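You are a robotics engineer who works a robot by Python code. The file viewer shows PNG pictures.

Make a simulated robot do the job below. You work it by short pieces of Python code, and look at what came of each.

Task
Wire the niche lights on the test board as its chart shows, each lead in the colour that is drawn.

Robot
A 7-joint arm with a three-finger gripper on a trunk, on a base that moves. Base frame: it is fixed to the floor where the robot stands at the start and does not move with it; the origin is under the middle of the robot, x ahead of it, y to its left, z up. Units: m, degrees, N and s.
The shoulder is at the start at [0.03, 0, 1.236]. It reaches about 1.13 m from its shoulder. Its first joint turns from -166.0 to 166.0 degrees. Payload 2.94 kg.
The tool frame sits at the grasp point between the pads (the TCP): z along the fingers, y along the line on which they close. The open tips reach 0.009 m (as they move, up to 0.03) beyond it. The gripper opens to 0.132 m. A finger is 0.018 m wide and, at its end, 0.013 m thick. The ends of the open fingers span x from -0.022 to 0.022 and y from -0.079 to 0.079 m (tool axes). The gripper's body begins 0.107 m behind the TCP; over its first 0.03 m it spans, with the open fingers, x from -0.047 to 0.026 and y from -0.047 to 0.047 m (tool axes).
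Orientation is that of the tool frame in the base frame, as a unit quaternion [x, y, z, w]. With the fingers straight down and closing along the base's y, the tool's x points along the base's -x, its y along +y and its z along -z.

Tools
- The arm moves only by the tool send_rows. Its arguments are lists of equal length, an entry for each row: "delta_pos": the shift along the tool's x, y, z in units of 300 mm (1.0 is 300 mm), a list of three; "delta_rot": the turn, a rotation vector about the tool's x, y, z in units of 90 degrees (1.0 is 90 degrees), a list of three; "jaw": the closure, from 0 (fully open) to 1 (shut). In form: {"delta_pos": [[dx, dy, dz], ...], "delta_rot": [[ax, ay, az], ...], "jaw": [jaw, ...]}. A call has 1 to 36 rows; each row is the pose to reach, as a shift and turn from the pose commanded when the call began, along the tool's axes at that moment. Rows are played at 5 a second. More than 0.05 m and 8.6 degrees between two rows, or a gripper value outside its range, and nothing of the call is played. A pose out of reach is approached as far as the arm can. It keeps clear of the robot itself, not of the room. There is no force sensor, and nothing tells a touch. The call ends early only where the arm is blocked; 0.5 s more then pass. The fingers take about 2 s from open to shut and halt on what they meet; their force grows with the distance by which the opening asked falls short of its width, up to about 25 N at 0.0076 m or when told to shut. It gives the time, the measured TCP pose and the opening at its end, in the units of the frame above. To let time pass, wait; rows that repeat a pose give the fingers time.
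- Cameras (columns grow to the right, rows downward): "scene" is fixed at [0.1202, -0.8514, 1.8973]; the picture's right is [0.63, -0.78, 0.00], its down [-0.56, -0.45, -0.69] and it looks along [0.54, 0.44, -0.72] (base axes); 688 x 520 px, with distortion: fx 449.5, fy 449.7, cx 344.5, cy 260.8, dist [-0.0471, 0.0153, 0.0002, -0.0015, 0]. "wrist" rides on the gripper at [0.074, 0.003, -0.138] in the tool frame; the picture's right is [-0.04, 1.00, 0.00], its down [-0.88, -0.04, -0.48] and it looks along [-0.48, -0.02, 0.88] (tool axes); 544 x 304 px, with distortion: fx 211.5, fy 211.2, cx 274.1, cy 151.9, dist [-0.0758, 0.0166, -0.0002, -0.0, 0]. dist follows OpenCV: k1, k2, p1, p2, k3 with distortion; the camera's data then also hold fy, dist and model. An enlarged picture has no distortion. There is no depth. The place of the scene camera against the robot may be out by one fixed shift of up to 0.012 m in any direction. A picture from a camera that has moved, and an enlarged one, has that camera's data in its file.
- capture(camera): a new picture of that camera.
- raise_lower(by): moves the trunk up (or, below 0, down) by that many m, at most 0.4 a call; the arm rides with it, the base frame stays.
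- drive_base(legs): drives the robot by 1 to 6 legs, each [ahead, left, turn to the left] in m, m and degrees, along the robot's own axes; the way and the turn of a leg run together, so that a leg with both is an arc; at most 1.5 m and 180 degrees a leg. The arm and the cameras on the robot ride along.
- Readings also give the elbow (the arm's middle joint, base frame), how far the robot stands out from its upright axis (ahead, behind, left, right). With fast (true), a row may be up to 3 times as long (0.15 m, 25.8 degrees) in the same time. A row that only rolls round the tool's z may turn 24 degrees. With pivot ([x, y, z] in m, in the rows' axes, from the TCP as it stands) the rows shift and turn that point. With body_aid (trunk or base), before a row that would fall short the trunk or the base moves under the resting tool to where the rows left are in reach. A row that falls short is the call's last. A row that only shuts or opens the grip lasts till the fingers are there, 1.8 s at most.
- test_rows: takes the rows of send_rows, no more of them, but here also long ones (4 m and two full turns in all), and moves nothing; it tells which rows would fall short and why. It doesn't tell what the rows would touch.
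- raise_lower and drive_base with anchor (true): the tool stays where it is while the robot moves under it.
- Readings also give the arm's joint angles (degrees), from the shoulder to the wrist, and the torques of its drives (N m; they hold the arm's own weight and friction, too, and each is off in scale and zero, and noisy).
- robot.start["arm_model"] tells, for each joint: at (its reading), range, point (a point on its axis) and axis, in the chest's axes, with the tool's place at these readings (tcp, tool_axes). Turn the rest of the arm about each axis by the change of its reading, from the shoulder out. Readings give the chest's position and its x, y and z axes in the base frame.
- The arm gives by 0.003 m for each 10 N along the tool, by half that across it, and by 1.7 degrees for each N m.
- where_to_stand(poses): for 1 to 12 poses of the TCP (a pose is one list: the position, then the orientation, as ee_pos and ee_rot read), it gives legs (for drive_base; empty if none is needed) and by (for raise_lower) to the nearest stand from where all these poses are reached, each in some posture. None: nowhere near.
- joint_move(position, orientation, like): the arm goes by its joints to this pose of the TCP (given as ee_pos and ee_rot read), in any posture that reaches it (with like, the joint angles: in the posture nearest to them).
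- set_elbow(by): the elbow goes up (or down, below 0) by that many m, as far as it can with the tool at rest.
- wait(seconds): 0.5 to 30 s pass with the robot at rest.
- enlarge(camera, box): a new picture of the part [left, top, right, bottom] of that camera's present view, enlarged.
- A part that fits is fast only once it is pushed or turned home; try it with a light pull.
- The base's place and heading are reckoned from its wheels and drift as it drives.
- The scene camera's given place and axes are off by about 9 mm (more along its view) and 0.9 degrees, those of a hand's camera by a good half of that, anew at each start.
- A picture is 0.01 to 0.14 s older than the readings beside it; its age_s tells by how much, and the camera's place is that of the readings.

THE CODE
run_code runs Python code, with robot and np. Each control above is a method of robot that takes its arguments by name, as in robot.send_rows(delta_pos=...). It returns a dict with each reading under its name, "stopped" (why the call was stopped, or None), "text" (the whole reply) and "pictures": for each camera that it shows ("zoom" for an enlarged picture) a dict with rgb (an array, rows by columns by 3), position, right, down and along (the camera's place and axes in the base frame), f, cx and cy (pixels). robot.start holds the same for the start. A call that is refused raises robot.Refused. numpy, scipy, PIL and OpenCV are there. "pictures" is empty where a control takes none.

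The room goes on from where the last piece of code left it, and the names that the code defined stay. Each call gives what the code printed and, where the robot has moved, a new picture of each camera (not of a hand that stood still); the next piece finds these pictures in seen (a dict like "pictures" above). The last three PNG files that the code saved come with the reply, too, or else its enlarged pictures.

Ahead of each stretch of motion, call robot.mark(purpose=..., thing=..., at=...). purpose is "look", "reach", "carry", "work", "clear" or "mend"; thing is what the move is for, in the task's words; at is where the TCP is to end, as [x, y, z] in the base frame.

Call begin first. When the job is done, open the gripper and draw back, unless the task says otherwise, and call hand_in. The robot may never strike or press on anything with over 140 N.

Request:
begin()

```text
The code runs in /workdir/runs/start0.
time: 0.0
ee_pos: [0.1824, -0.4648, 1.3361]
ee_rot: [0.0, 1.0, 0.0, 0.0]
gripper_width: 0.1319
joint angles: [72.1, -1.0, 11.1, 94.8, 0.0, 75.0, -72.1]
joint torques: [4.14, -17.26, -19.12, -15.19, -0.18, 0.19, 0.07]
elbow: [0.0525, -0.0718, 1.6724]
trunk travel left (down, up): [-0.3, 0.24]
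robot x, y, heading: [0.001, 0.0003, -0.0]
stands out: [0.27, 0.27, 0.27, 0.553]
chest position: [0.0015, -0.0025, 1.236]
chest axes: [[1.0, 0.0, -0.0014], [0.0, 1.0, 0.0018], [0.0014, -0.0018, 1.0]]
at 0 s; pictures: scene, wrist
```

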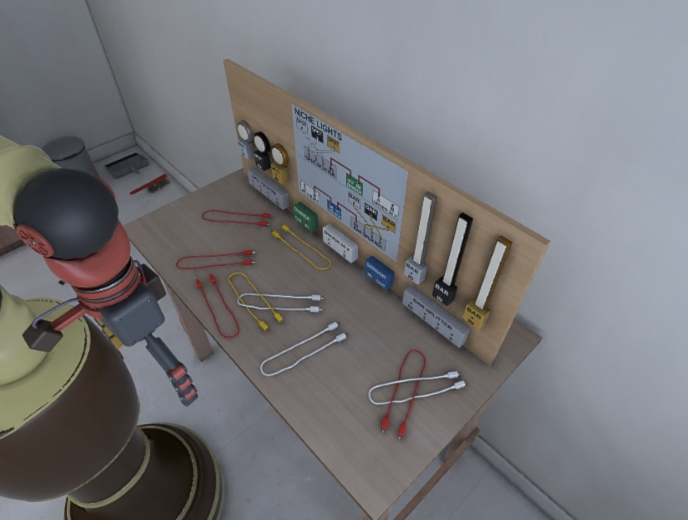

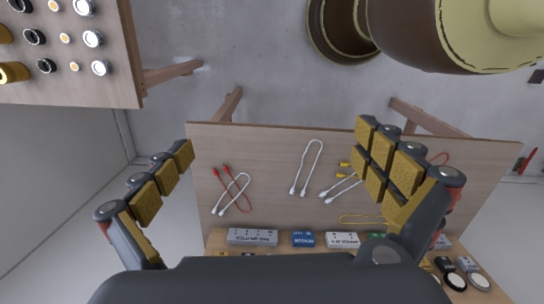

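```python
import json
print(robot.start.keys())
for k,v in robot.start.items():
    if k not in ('pictures',): print(k, v)
for c,p in robot.start['pictures'].items():
    print(c,{k:v for k,v in p.items() if k!='rgb'})
r=robot.enlarge(camera='scene', box=[285,95,415,265])
print({k:v for k,v in r['pictures']['zoom'].items() if k!='rgb'}, r['pictures']['zoom']['rgb'].shape)
```

```text
dict_keys(['stopped', 'text', 'time', 'ee_pos', 'ee_rot', 'gripper_width', 'joint angles', 'joint torques', 'elbow', 'trunk travel left (down, up)', 'robot x, y, heading', 'stands out', 'chest position', 'chest axes', 'pictures', 'arm_model'])
stopped None
text time: 0.0
ee_pos: [0.1824, -0.4648, 1.3361]
ee_rot: [0.0, 1.0, 0.0, 0.0]
gripper_width: 0.1319
joint angles: [72.1, -1.0, 11.1, 94.8, 0.0, 75.0, -72.1]
joint torques: [4.14, -17.26, -19.12, -15.19, -0.18, 0.19, 0.07]
elbow: [0.0525, -0.0718, 1.6724]
trunk travel left (down, up): [-0.3, 0.24]
robot x, y, heading: [0.001, 0.0003, -0.0]
stands out: [0.27, 0.27, 0.27, 0.553]
chest position: [0.0015, -0.0025, 1.236]
chest axes: [[1.0, 0.0, -0.0014], [0.0, 1.0, 0.0018], [0.0014, -0.0018, 1.0]]
time 0.0
ee_pos [0.1824, -0.4648, 1.3361]
ee_rot [0.0, 1.0, 0.0, 0.0]
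gripper_width 0.1319
joint angles [72.1, -1.0, 11.1, 94.8, 0.0, 75.0, -72.1]
joint torques [4.14, -17.26, -19.12, -15.19, -0.18, 0.19, 0.07]
elbow [0.0525, -0.0718, 1.6724]
trunk travel left (down, up) [-0.3, 0.24]
robot x, y, heading [0.001, 0.0003, -0.0]
stands out [0.27, 0.27, 0.27, 0.553]
chest position [0.0015, -0.0025, 1.236]
chest axes [[1.0, 0.0, -0.0014], [0.0, 1.0, 0.0018], [0.0014, -0.0018, 1.0]]
arm_model {'at': [72.08, -1.04, 11.13, 94.84, 0.0, 75.02, -72.08], 'range': [[-164.0, 164.0], [-84.0, 118.0], [-26.0, 95.0], [2.0, 147.0], [-164.0, 164.0], [-115.0, 115.0], [-172.0, 172.0]], 'point': [[0.0285, 0.0019, -0.1769], [0.0282, 0.0023, 0.0011], [0.0267, 0.0066, 0.2247], [0.051, -0.0693, 0.4377], [0.0936, -0.2009, 0.4442], [0.1771, -0.4591, 0.3725], [0.1772, -0.4593, 0.3025]], 'axis': [[0.0014, -0.0018, -1.0], [0.9515, 0.3076, 0.0008], [0.9515, 0.3076, 0.0008], [0.9515, 0.3076, 0.0008], [0.2976, -0.9199, -0.2554], [0.9515, 0.3076, 0.0008], [0.0018, -0.0027, -1.0]], 'slides': [False, False, False, False, False, False, False], 'tcp': [0.1776, -0.4598, 0.1045], 'tool_axes': [[-1.0, 0.0001, -0.0018], [0.0001, 1.0, -0.0027], [0.0018, -0.0027, -1.0]]}
scene {'position': array([ 0.1202, -0.8514,  1.8973]), 'right': array([ 0.6297, -0.7768,  0.    ]), 'down': array([-0.5588, -0.4529, -0.6947]), 'along': array([ 0.5397,  0.4375, -0.7193]), 'f': 449.5, 'cx': 344.5, 'cy': 260.8, 'fy': 449.7, 'dist': array([-0.0471,  0.0153,  0.0002, -0.0015,  0.    ]), 'model': 'radial', 'age_s': 0.029}
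wrist {'position': array([ 0.1084, -0.4618,  1.4737]), 'right': array([4.180e-02, 9.992e-01, 8.000e-04]), 'down': array([ 0.8792, -0.0371,  0.475 ]), 'along': array([ 0.4746, -0.0192, -0.8799]), 'f': 211.5, 'cx': 274.1, 'cy': 151.9, 'fy': 211.2, 'dist': array([-0.0758,  0.0166, -0.0002, -0.    ,  0.    ]), 'model': 'radial', 'age_s': 0.034}
{'position': array([ 0.1202, -0.8514,  1.8973]), 'right': array([ 0.6297, -0.7768,  0.    ]), 'down': array([-0.5588, -0.4529, -0.6947]), 'along': array([ 0.5397,  0.4375, -0.7193]), 'f': 1354.6, 'cx': 326.7, 'cy': 503.2, 'age_s': 0.029} (516, 688, 3)
at 0 s; pictures: 002_zoom.png
```

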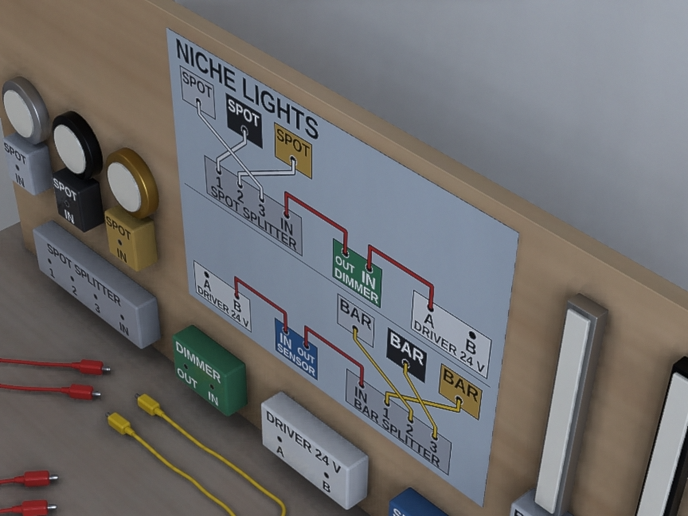

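```python
from PIL import Image
def zoom(cam,box,name=None):
    r=robot.enlarge(camera=cam, box=box)
    p=r['pictures']['zoom']
    return p
Z={}
Z['c1']=zoom('scene',[285,100,385,205])
Z['c2']=zoom('scene',[300,170,410,262])
Z['l']=zoom('scene',[225,110,335,240])
```

```text
at 0 s; pictures: 003_zoom.png, 004_zoom.png, 005_zoom.png
```

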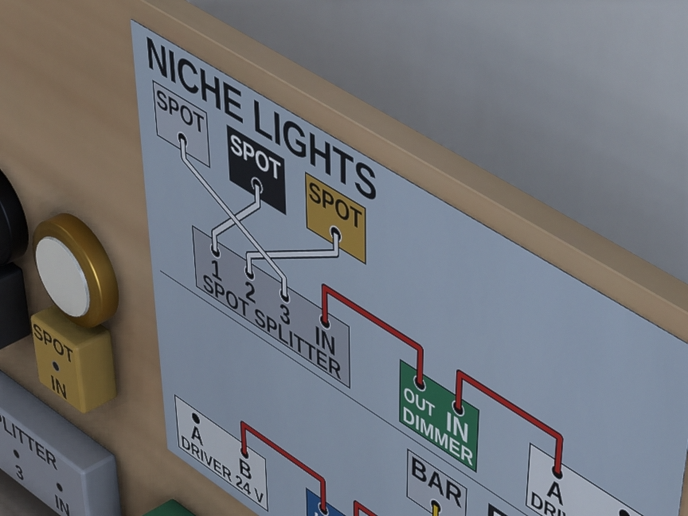

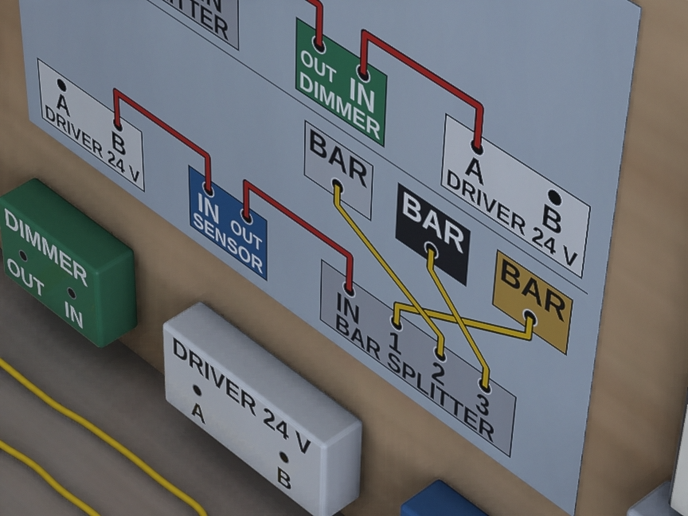

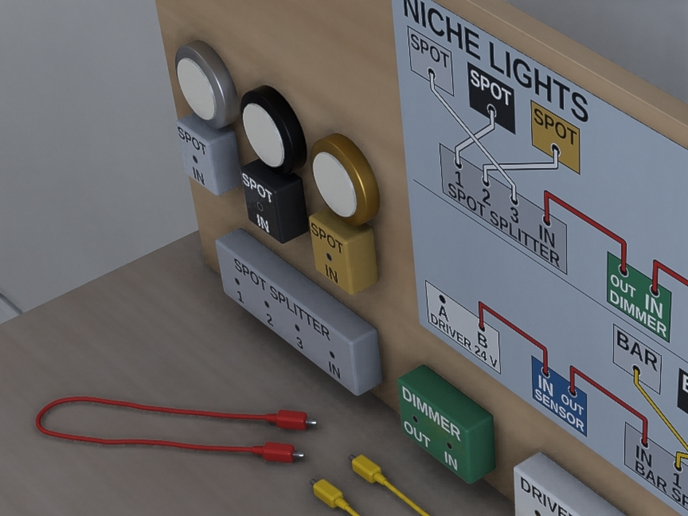

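```python
Z['r']=zoom('scene',[385,250,505,350])
Z['m']=zoom('scene',[285,195,405,295])
Z['t1']=zoom('scene',[165,195,365,385])
```

```text
at 0 s; pictures: 006_zoom.png, 007_zoom.png, 008_zoom.png
```

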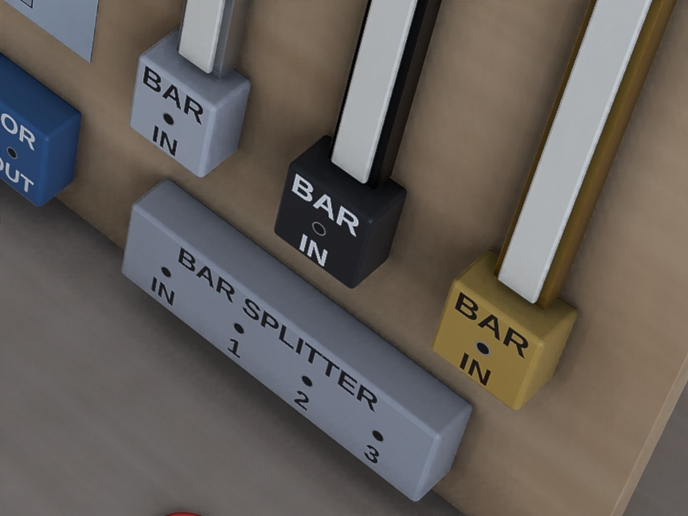

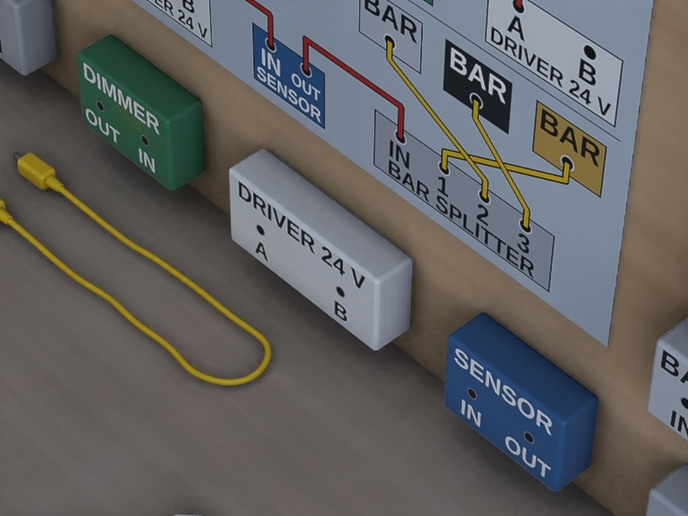

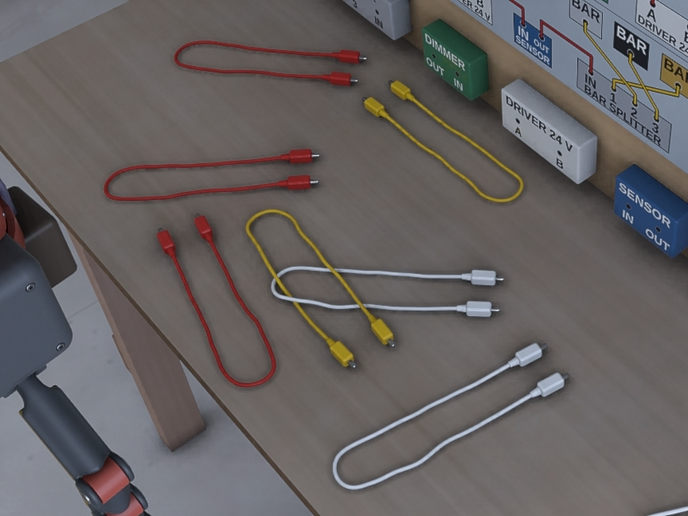

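```python
Z['t2']=zoom('scene',[330,320,500,470])
Z['w1']=zoom('wrist',[0,0,160,120])
Z['w2']=zoom('wrist',[180,110,544,304])
```

```text
at 0 s; pictures: 009_zoom.png, 010_zoom.png, 011_zoom.png
```

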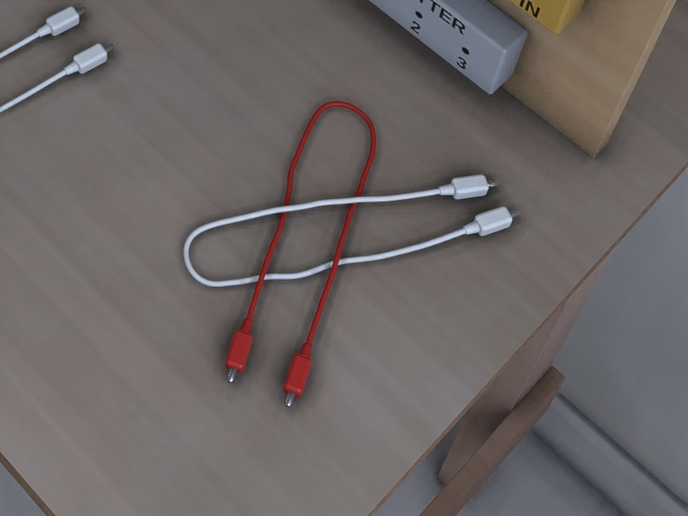

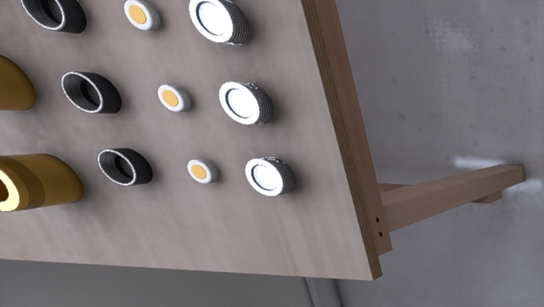

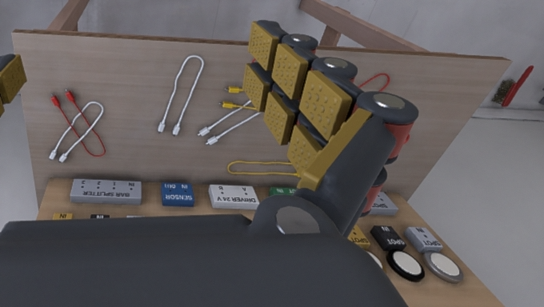

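```python
Z['c3']=zoom('scene',[340,190,405,255])
Z['t3']=zoom('scene',[60,130,260,300])
Z['t4']=zoom('scene',[440,230,600,400])
```

```text
at 0 s; pictures: 012_zoom.png, 013_zoom.png, 014_zoom.png
```

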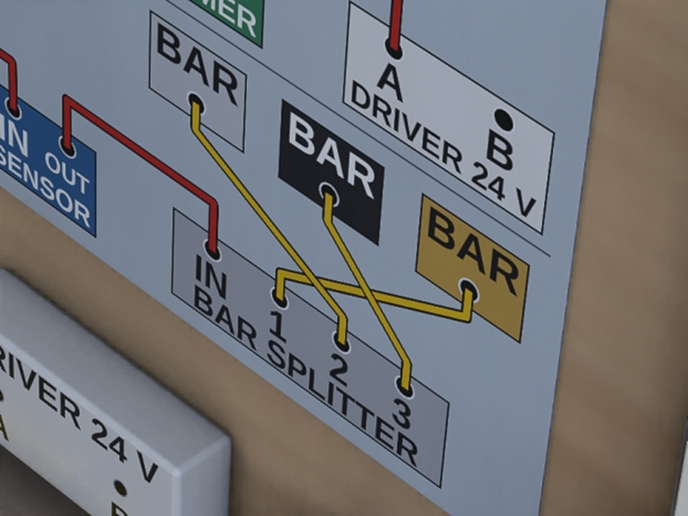

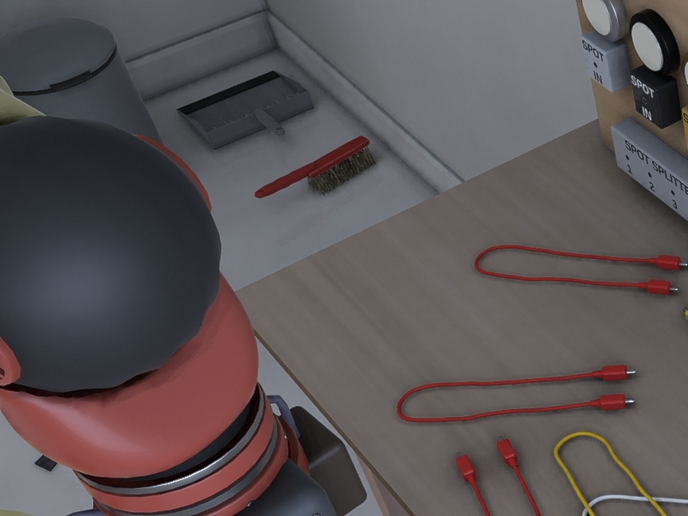

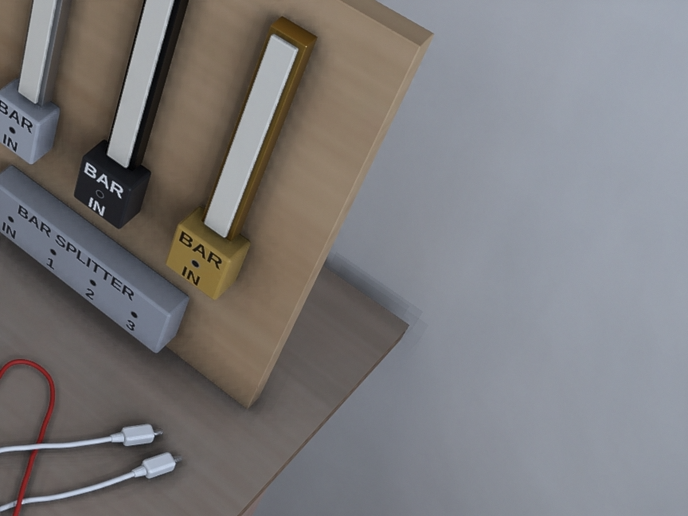

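```python
import cv2
from scipy.spatial.transform import Rotation as Rot
np.set_printoptions(precision=4, suppress=True, linewidth=160)
def camR(p): 
    R=np.array([p['right'],p['down'],p['along']]).T
    u,s,vt=np.linalg.svd(R); return u@vt
def Kd(p):
    K=np.array([[p['f'],0,p['cx']],[0,p.get('fy',p['f']),p['cy']],[0,0,1.]])
    d=np.array(p['dist'],float) if p.get('dist') is not None else np.zeros(5)
    return K,d
def ray(p,uv):
    K,d=Kd(p)
    n=cv2.undistortPointsIter(np.array([[uv]],float),K,d,None,None,(3,100,1e-9))[0,0]
    v=camR(p)@np.array([n[0],n[1],1.]); return np.array(p['position']),v/np.linalg.norm(v)
def proj(p,X):
    K,d=Kd(p); X=np.atleast_2d(np.array(X,float))
    c=(X-np.array(p['position']))@camR(p)
    uv,_=cv2.projectPoints(c,np.zeros(3),np.zeros(3),K,d); return uv[:,0]
def onplane(p,uv,ax,val):
    o,v=ray(p,uv); return o+v*(val-o[ax])/v[ax]
def tri(obs):
    A=np.zeros((3,3));b=np.zeros(3)
    rs=[ray(p,uv) for p,uv in obs]
    for o,v in rs:
        M=np.eye(3)-np.outer(v,v);A+=M;b+=M@o
    X=np.linalg.solve(A,b)
    return X,[round(float(np.linalg.norm(np.cross(X-o,v))),4) for o,v in rs]
S0=robot.start['pictures']['scene'];W0=robot.start['pictures']['wrist']
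Z['w3']=zoom('wrist',[190,160,300,255])
Z['w4']=zoom('wrist',[270,130,400,255])
Z['w5']=zoom('wrist',[390,130,530,300])
```

```text
at 0 s; pictures: 015_zoom.png, 016_zoom.png, 017_zoom.png
```

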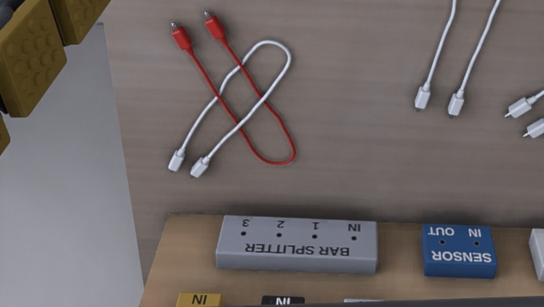

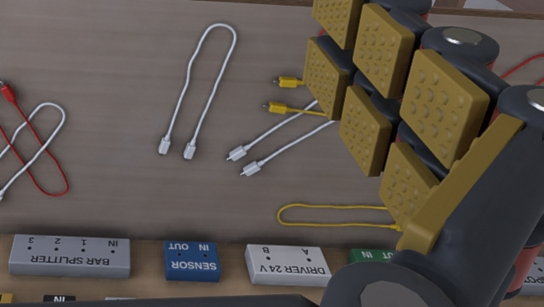

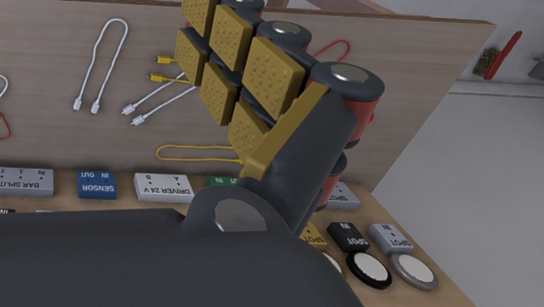

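```python
pairs={
'bs3':((Z['r'],(377.5,436)),(Z['w3'],(244,234))),
'bs2':((Z['r'],(307,381)),(Z['w3'],(279,235))),
'bs1':((Z['r'],(238,328)),(Z['w3'],(315,236.5))),
'bsIN':((Z['r'],(166,272)),(Z['w3'],(354,238))),
'sOUT':((Z['m'],(529,437)),(Z['w3'],(442,242))),
'sIN':((Z['m'],(472,393)),(Z['w3'],(478,243.5))),
'dB':((Z['m'],(341,292)),(Z['w4'],(267,258))),
'dA':((Z['m'],(260,230)),(Z['w4'],(308,260))),
'r4a':((Z['t2'],(239,350)),(Z['w3'],(215,28))),
'r4b':((Z['t2'],(298,374)),(Z['w3'],(181,38))),
'w3a':((Z['t2'],(470,186)),(Z['w3'],(200,167))),
'w3b':((Z['t2'],(493,221)),(Z['w3'],(177,160))),
'w2a':((Z['t1'],(529,354)),(Z['w3'],(457,103))),
'w2b':((Z['t1'],(551,384)),(Z['w3'],(423,97))),
'corner':((S0,(375,519)),(W0,(186,122))),
'corner2':((S0,(124,223)),(W0,(521,141.5))),
}
for k,o in pairs.items(): print(k,*tri(o))
```

```text
bs3 [ 0.8401 -0.6458  0.868 ] [0.0179, 0.0179]
bs2 [ 0.8478 -0.5989  0.8661] [0.0192, 0.0192]
bs1 [ 0.8567 -0.5506  0.8633] [0.0197, 0.0197]
bsIN [ 0.8673 -0.4974  0.8595] [0.0205, 0.0205]
sOUT [ 0.8929 -0.374   0.8501] [0.0219, 0.0219]
sIN [ 0.9077 -0.3218  0.8415] [0.0215, 0.0215]
dB [ 0.9326 -0.2007  0.8316] [0.0233, 0.0233]
dA [ 0.9539 -0.1153  0.8209] [0.023, 0.023]
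r4a [ 0.5253 -0.642   0.8518] [0.019, 0.019]
r4b [ 0.5381 -0.6834  0.8501] [0.0188, 0.0188]
w3a [ 0.7601 -0.7021  0.825 ] [0.0184, 0.0184]
w3b [ 0.7444 -0.7304  0.8263] [0.0178, 0.0178]
w2a [ 0.6822 -0.3536  0.8128] [0.0249, 0.0249]
w2b [ 0.6627 -0.3992  0.8218] [0.0241, 0.0241]
corner [ 0.3417 -0.7443  0.8558] [0.0173, 0.0173]
corner2 [ 0.9953  1.8604 -0.1958] [0.0105, 0.0105]
at 0 s; pictures: none, as the robot has not moved
```

```python
Z['g1']=zoom('scene',[130,325,230,415])
Z['g2']=zoom('scene',[10,230,230,420])
Z['g3']=zoom('wrist',[80,110,240,280])
```

```text
at 0 s; pictures: 018_zoom.png, 019_zoom.png, 020_zoom.png
```

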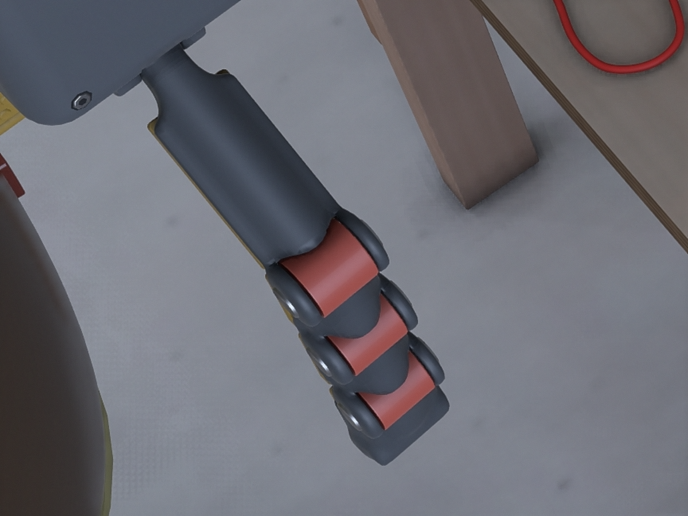

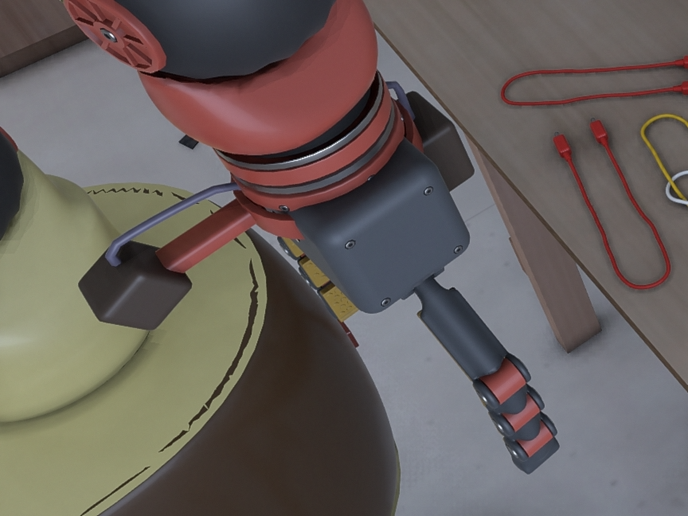

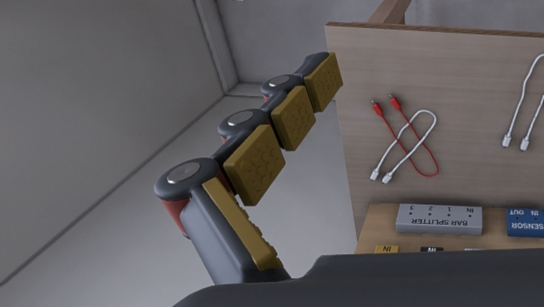

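```python
def TR(r): return np.array(r['ee_pos'],float), Rot.from_quat(r['ee_rot']).as_matrix()
p0,R0=TR(robot.start)
def save(img,name): Image.fromarray(img).save(name)
def draw(p,pts,col=(0,255,0),img=None,scale=1):
    img=p['rgb'].copy() if img is None else img
    for k,X in pts.items():
        u=proj(p,X)[0]; c=(int(round(u[0])),int(round(u[1])))
        cv2.circle(img,c,2,col,-1); cv2.putText(img,str(k),(c[0]+4,c[1]-3),0,0.4,col,1)
    return img
tp={'tcp':[0,0,0],'cam':[.074,.003,-.138],'tipT':[0,-.072,.009],'b1':[-.047,-.047,-.107],'b2':[.026,-.047,-.107],'b3':[-.047,.047,-.107],'-x':[-.074,0,-.138],'fl':[0,0,-.2],'w':[0,0,-.268]}
save(draw(Z['g2'],{k:p0+R0@np.array(v) for k,v in tp.items()}),'a.png')
```

```text
at 0 s; pictures: a.png
```

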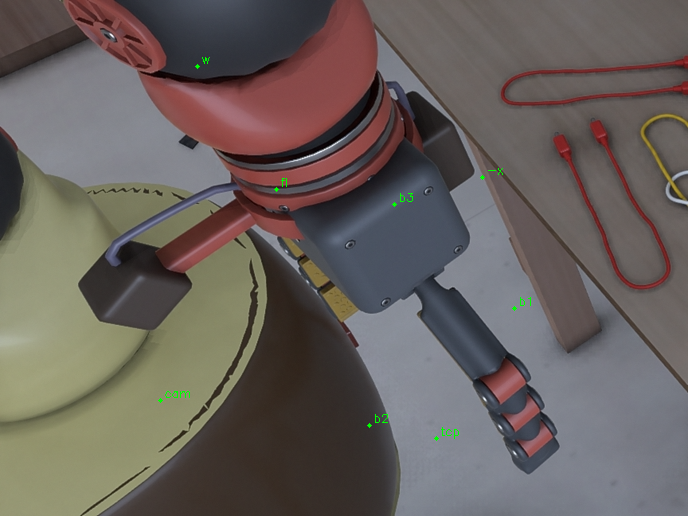

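```python
import time
from scipy.spatial.transform import Slerp
from scipy.interpolate import CubicSpline, PchipInterpolator
class St: pass
G=St(); G.last=robot.start; G.p,G.R=TR(robot.start); G.jaw=0.0
def Rz(a): return Rot.from_euler('z',a,degrees=True).as_matrix()
def Ry(a): return Rot.from_euler('y',a,degrees=True).as_matrix()
def Rx(a): return Rot.from_euler('x',a,degrees=True).as_matrix()
RD=np.array([[-1.,0,0],[0,1,0],[0,0,-1]])
def ori(yaw,tilt,roll=0): return Rz(yaw)@Rx(roll)@Ry(-tilt)@RD   # fingers down, leaning so that they point ahead by tilt
def ang(A,B): return np.degrees(np.linalg.norm(Rot.from_matrix(A.T@B).as_rotvec()))
def rows_from(poses,jaws):
    dp=[(G.R.T@(p-G.p)/0.3).tolist() for p,R in poses]
    dr=[(Rot.from_matrix(G.R.T@R).as_rotvec()/(np.pi/2)).tolist() for p,R in poses]
    return dict(delta_pos=dp,delta_rot=dr,jaw=[float(j) for j in jaws])
def path(wps,vmax=0.042,wmax=7.5,ease=True,nmin=1):
    P=[G.p]+[np.array(w[0],float) for w in wps]; Rs=[G.R]+[w[1] for w in wps]
    seg=[max(np.linalg.norm(P[i+1]-P[i])/vmax,ang(Rs[i],Rs[i+1])/wmax,1e-3) for i in range(len(P)-1)]
    t=np.r_[0,np.cumsum(seg)]
    sl=Slerp(t,Rot.from_matrix(np.array(Rs)))
    T=np.linspace(0,t[-1],600)
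    if len(P)>2:
        lin=np.array([np.interp(T,t,np.array(P)[:,k]) for k in range(3)]).T
        pc=0.5*lin+0.5*PchipInterpolator(t,np.array(P))(T)
    else: pc=np.array([np.interp(T,t,np.array(P)[:,k]) for k in range(3)]).T
    rr=sl(np.clip(T,0,t[-1]))
    ds=np.maximum(np.linalg.norm(np.diff(pc,axis=0),axis=1)/vmax,np.degrees((rr[:-1].inv()*rr[1:]).magnitude())/wmax)+1e-9
    s=np.r_[0,np.cumsum(ds)]; L=s[-1]
    if ease and L>2.5:
        n=int(np.ceil(L-0.0+1.6)); w=np.ones(n); w[0]=0.5; w[-1]=0.25; w[-2]=0.65
    else:
        n=max(int(np.ceil(L)),nmin); w=np.ones(n)
    u=np.cumsum(w)/w.sum()*L
    tt=np.clip(np.interp(u,s,T),0,t[-1])
    return [(np.array([np.interp(x,T,pc[:,k]) for k in range(3)]),sl(x).as_matrix()) for x in tt]
def show(r):
    print('t',r['time'],'pos',r['ee_pos'],'w',r['gripper_width'],'q',r['joint angles'],'stop',r['stopped'])
def play(poses,jaws,quiet=False,**kw):
    for i in range(0,len(poses),36):
        ps=poses[i:i+36]; js=jaws[i:i+36]
        r=robot.send_rows(**rows_from(ps,js),**kw); G.last=r; G.jaw=js[-1]
        if r['stopped']:
            print('STOPPED',r['text']); G.p,G.R=TR(r); return r
        G.p,G.R=ps[-1]
    if not quiet: show(r)
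    return r
def go(wps,jaw=None,test=False,quiet=False,**kw):
    ps=path(wps,**kw); j=G.jaw if jaw is None else jaw
    if test:
        k=max(1,int(np.ceil(len(ps)/35))); q=ps[k-1::k]+([ps[-1]] if len(ps)%k else [])
        r=robot.test_rows(**rows_from(q,[j]*len(q))); print(len(ps),'rows:',r['text']); return r
    return play(ps,[j]*len(ps),quiet=quiet)
for z in (0.75,0.78,0.81):
    print(z,[onplane(W0,uv,2,z) for uv in [(186,122),(521,141.5)]], onplane(Z['w3'],(457,103),2,z), onplane(Z['t1'],(529,354),2,z))
go([([0.55,-0.36,1.08],ori(-10,20))],jaw=0.7,test=True)
```

```text
0.75 [array([ 0.3607, -0.7945,  0.75  ]), array([0.4933, 0.538 , 0.75  ])] [ 0.7067 -0.3599  0.75  ] [ 0.7393 -0.3036  0.75  ]
0.78 [array([ 0.3503, -0.7807,  0.78  ]), array([0.4773, 0.4965, 0.78  ])] [ 0.6819 -0.3641  0.78  ] [ 0.7231 -0.3179  0.78  ]
0.81 [array([ 0.3398, -0.767 ,  0.81  ]), array([0.4614, 0.4551, 0.81  ])] [ 0.6571 -0.3683  0.81  ] [ 0.7069 -0.3322  0.81  ]
13 rows: every row is in reach
at 0 s; pictures: scene, wrist
```

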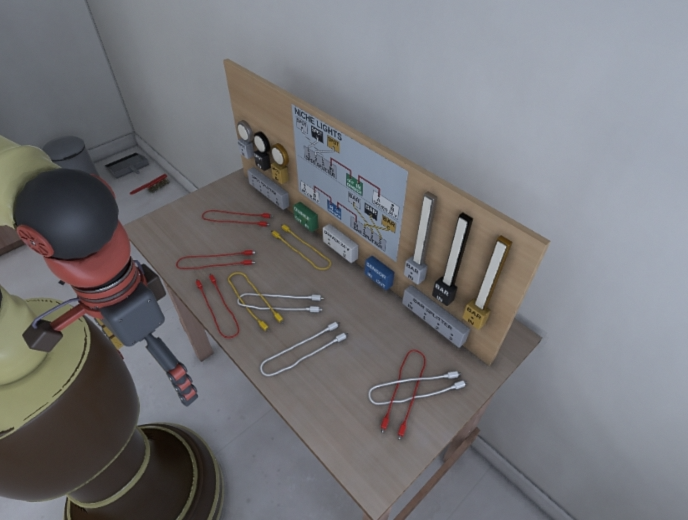

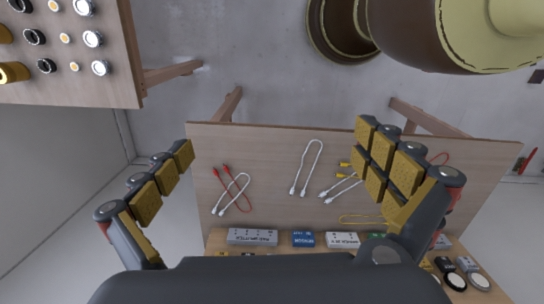

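```python
def tiles(cam,boxes): return [zoom(cam,b) for b in boxes]
def grid(x0,y0,x1,y1,w,h,ov=0.12):
    nx=int(np.ceil((x1-x0-w)/(w*(1-ov))))+1; ny=int(np.ceil((y1-y0-h)/(h*(1-ov))))+1
    return [[int(x),int(y),int(x)+w,int(y)+h] for y in np.linspace(y0,y1-h,ny) for x in np.linspace(x0,x1-w,nx)]
VIEWS={}
VIEWS['S0']=dict(full=S0,tiles=tiles('scene',grid(160,110,520,450,114,86)))
VIEWS['W0']=dict(full=W0,tiles=tiles('wrist',grid(190,150,490,295,90,51)),pose=TR(robot.start))
def wview(name,box=(0,0,544,270),w=136,h=76):
    r=robot.capture(camera='wrist')
    VIEWS[name]=dict(full=r['pictures']['wrist'],tiles=tiles('wrist',grid(*box,w,h)),pose=TR(G.last))
robot.mark(purpose='reach',thing='white lead',at=[0.68,-0.37,0.80])
r=go([([0.47,-0.38,1.14],ori(-6,20))],jaw=0.0)
wview('W1')
save(VIEWS['W1']['full']['rgb'],'a.png')
```

```text
t 3.4 pos [0.4677, -0.3771, 1.1398] w 0.1319 q [46.8, 4.5, 24.9, 101.5, 22.3, 35.9, -57.6] stop None
at 3 s; pictures: scene, wrist, a.png
```

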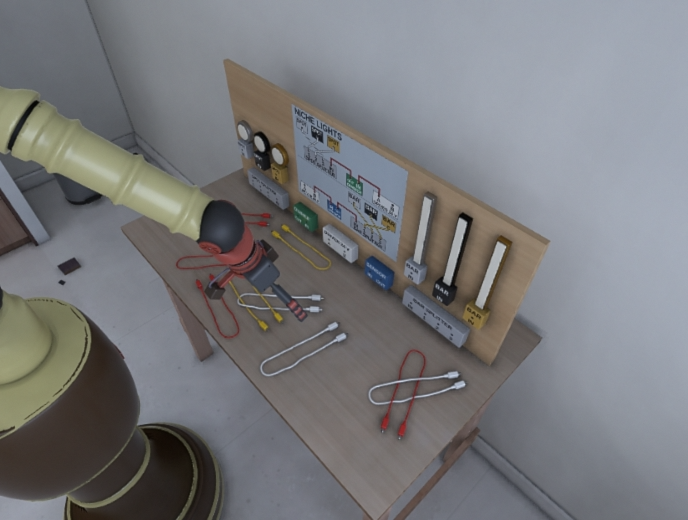

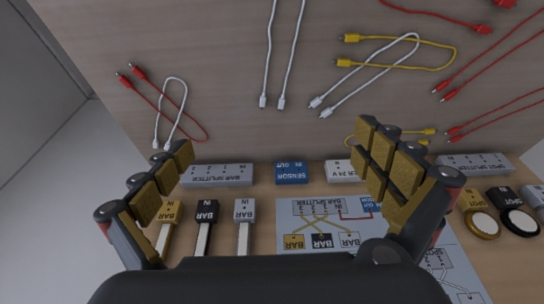

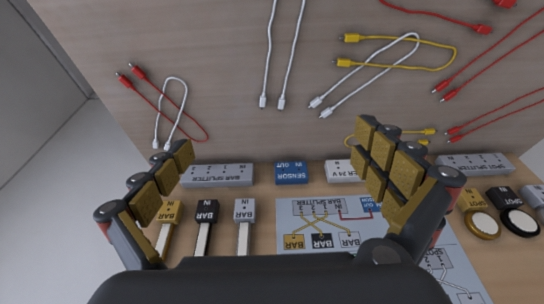

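```python
def mosaic(V):
    T=V['tiles']; f=float(np.median([t['f'] for t in T])); 
    ext=[]
    for t in T:
        h,w=t['rgb'].shape[:2]
        ext.append([(-t['cx'])/t['f'],(-t['cy'])/t['f'],(w-1-t['cx'])/t['f'],(h-1-t['cy'])/t['f']])
    ext=np.array(ext); x0,y0=ext[:,0].min(),ext[:,1].min(); x1,y1=ext[:,2].max(),ext[:,3].max()
    W,H=int((x1-x0)*f)+1,int((y1-y0)*f)+1; cx,cy=-x0*f,-y0*f
    acc=np.zeros((H,W,3),np.float32); ws=np.zeros((H,W),np.float32)
    for t in T:
        h,w=t['rgb'].shape[:2]; s=f/t['f']
        M=np.array([[s,0,cx-s*t['cx']],[0,s,cy-s*t['cy']]])
        wy=np.minimum(np.arange(h),np.arange(h)[::-1])[:,None]; wx=np.minimum(np.arange(w),np.arange(w)[::-1])[None]
        wt=np.clip(np.minimum(wx,wy)-1,0,20).astype(np.float32)
        a=cv2.warpAffine(t['rgb'].astype(np.float32),M,(W,H),flags=cv2.INTER_LINEAR); b=cv2.warpAffine(wt,M,(W,H))
        acc+=a*b[...,None]; ws+=b
    img=(acc/np.maximum(ws,1e-6)[...,None]).clip(0,255).astype(np.uint8)
    t=T[0]; return dict(rgb=img,position=t['position'],right=t['right'],down=t['down'],along=t['along'],f=f,cx=cx,cy=cy)
for k,V in VIEWS.items():
    V['m']=mosaic(V); print(k,V['m']['rgb'].shape,V['m']['f'],len(V['tiles']),[round(t['f']) for t in V['tiles']][:8])
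def conv(pa,uv,pb):
    o,v=ray(pa,uv); c=camR(pa).T@v
    return np.array([pb['f']*c[0]/c[2]+pb['cx'],pb['f']*c[1]/c[2]+pb['cy']])
m=VIEWS['W1']['m']; a=conv(VIEWS['W1']['full'],(150,150),m); b=conv(VIEWS['W1']['full'],(544,235),m); print(a,b)
img=m['rgb']; y0=int(a[1]); 
save(img[y0:y0+400,int(a[0]):int(a[0])+1000],'a.png'); save(img[y0:y0+400,int(a[0])+1000:],'b.png'); print(int(a[0]),y0)
```

```text
S0 (2047, 2177, 3) 2669.95 20 [2648, 2669, 2664, 2643, 2676, 2687, 2684, 2671]
W0 (888, 1819, 3) 1176.0 16 [1251, 1255, 1205, 1120, 1230, 1234, 1192, 1112]
W1 (1070, 2143, 3) 761.15 20 [737, 747, 790, 748, 737, 731, 787, 829]
[621.463  592.6941] [2142.7829  927.809 ]
621 592
at 3 s; pictures: a.png, b.png
```

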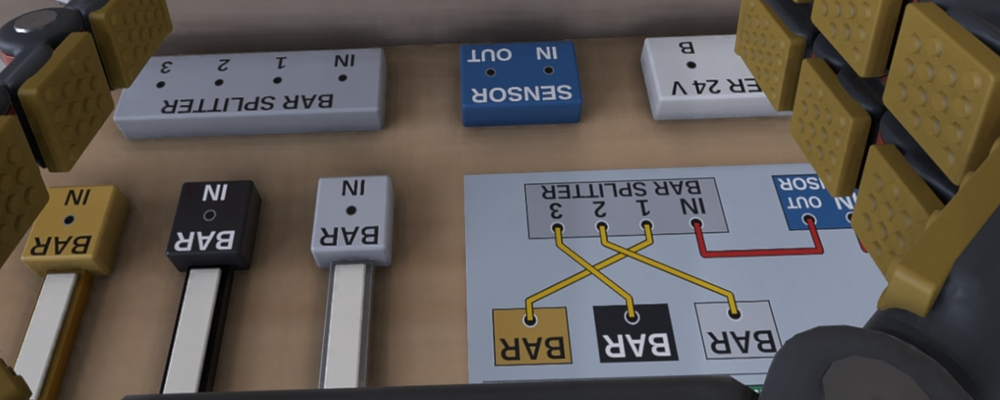

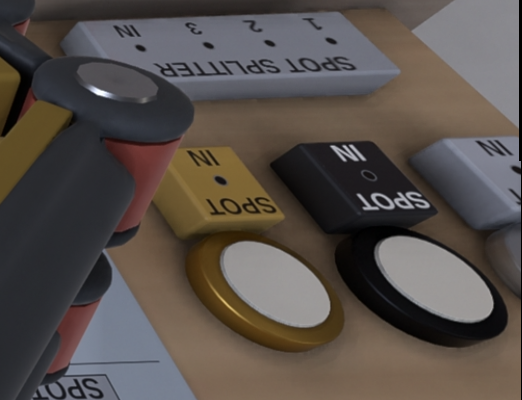

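```python
from scipy.optimize import least_squares
from scipy import ndimage as ndi
def blob(p,uv,rad,ring=False):
    img=p['rgb'].astype(np.float32).mean(2) if img_ok(p) else None
    u=np.array(uv,float)
    for it in range(4):
        R=int(rad*2.2)+2; x,y=int(round(u[0])),int(round(u[1]))
        pt=img[y-R:y+R+1,x-R:x+R+1]; yy,xx=np.mgrid[y-R:y+R+1,x-R:x+R+1]
        d=np.hypot(xx-u[0],yy-u[1])
        bg=np.median(pt[(d>rad*1.4)&(d<rad*2.0)])
        dev=(pt-bg) if ring else (bg-pt)
        mx=np.percentile(dev[d<rad*1.3],90)
        w=np.clip((dev-0.25*mx)/(0.4*mx),0,1)*(d<rad*1.55)
        if ring: w=ndi.binary_fill_holes(w>0.3)*1.0 if ndi.binary_fill_holes(w>0.3).sum()>1.2*(w>0.3).sum() else w
        u=np.array([(w*xx).sum(),(w*yy).sum()])/w.sum()
    return u
def img_ok(p): return True
OBS={}  # (view,name)->uv in mosaic
def add(view,name,src,uv,rad,ring=False):
    m=VIEWS[view]['m']; u=conv(src,uv,m) if src is not m else np.array(uv,float)
    OBS[(view,name)]=blob(m,u,rad,ring) if rad else u
    d=OBS[(view,name)]-u
    if np.hypot(*d)>3: print('moved',view,name,d)
m=VIEWS['W1']['m']
for n,uv in dict(BS3=(161,85),BS2=(219,82),BS1=(277,80),BSIN=(343,78),SEOUT=(490,72),SEIN=(548,70),DRB=(691,65),BG=(69,220),BK=(209,215),BSi=(351,210),
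                 SSIN=(1140,47),SS3=(1208,45),SS2=(1270,43),SS1=(1331,41),SG=(1221,180),SK=(1369,175)).items():
    add('W1',n,m,(uv[0]+621,uv[1]+592),6,ring=n in('BK','SK'))
for n,(z,uv) in dict(BS3=('r',(377.5,436)),BS2=('r',(307,381)),BS1=('r',(238,328)),BSIN=('r',(166,272)),SEOUT=('m',(529,437)),SEIN=('m',(472,393)),DRB=('m',(341,292)),DRA=('m',(260,230)),
   DIIN=('m',(145,141)),DIOUT=('m',(100,106)),BG=('r',(483,348)),BK=('r',(319,229)),BSi=('r',(168,119)),SSIN=('l',(332,354)),SS3=('l',(297,327)),SS2=('l',(267,304)),SS1=('l',(237,281)),SG=('l',(329,257)),SK=('l',(259,206)),SSi=('l',(195,159))).items():
    add('S0',n,Z[z],uv,7 if n[0]=='B' or n[:2]=='SE' else 5.5,ring=n in('BK','SK'))
for n,(z,uv) in dict(BS3=('w3',(244,234)),BS2=('w3',(279,235)),BS1=('w3',(315,236.5)),BSIN=('w3',(354,238)),SEOUT=('w3',(442,242)),SEIN=('w3',(478,243.5)),DRB=('w4',(267,258)),DRA=('w4',(308,260))).items():
    add('W0',n,Z[z],uv,4.5)
def sheet(items,R=22,k=3):
    ims=[]
    for p,u,lab in items:
        M=np.array([[k,0,k*(R-u[0])],[0,k,k*(R-u[1])]],float)
        im=cv2.warpAffine(p['rgb'],M,(2*R*k,2*R*k),flags=cv2.INTER_CUBIC)
        cv2.drawMarker(im,(R*k,R*k),(0,255,0),0,7,1); cv2.putText(im,lab,(2,10),0,0.35,(255,0,255),1); ims.append(im)
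    n=min(len(ims),11)
    while len(ims)%n: ims.append(np.zeros_like(ims[0]))
    return np.vstack([np.hstack(ims[i:i+n]) for i in range(0,len(ims),n)])
save(sheet([(VIEWS[v]['m'],u,v+n) for (v,n),u in OBS.items()],R=15),'a.png')
```

```text
at 3 s; pictures: a.png
```

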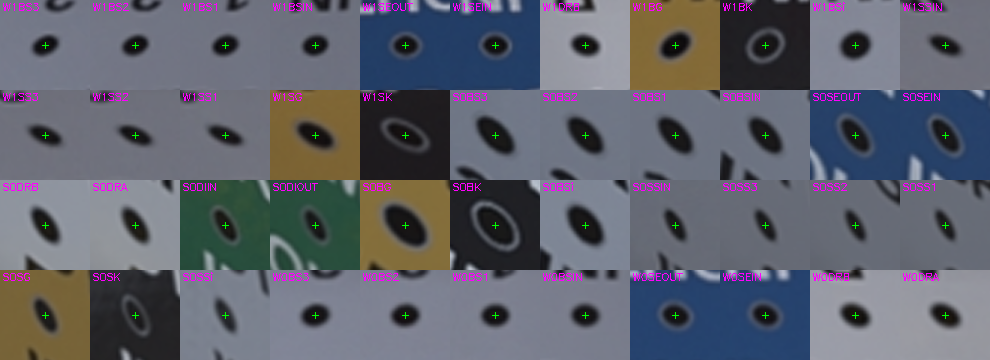

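```python
m=VIEWS['W1']['m']; save(m['rgb'][:640,400:1400],'a.png'); save(m['rgb'][:640,1150:],'b.png')
m=VIEWS['S0']['m']; save(cv2.resize(m['rgb'],None,fx=.5,fy=.5,interpolation=cv2.INTER_AREA),'c.png')
```

```text
at 3 s; pictures: a.png, b.png, c.png
```

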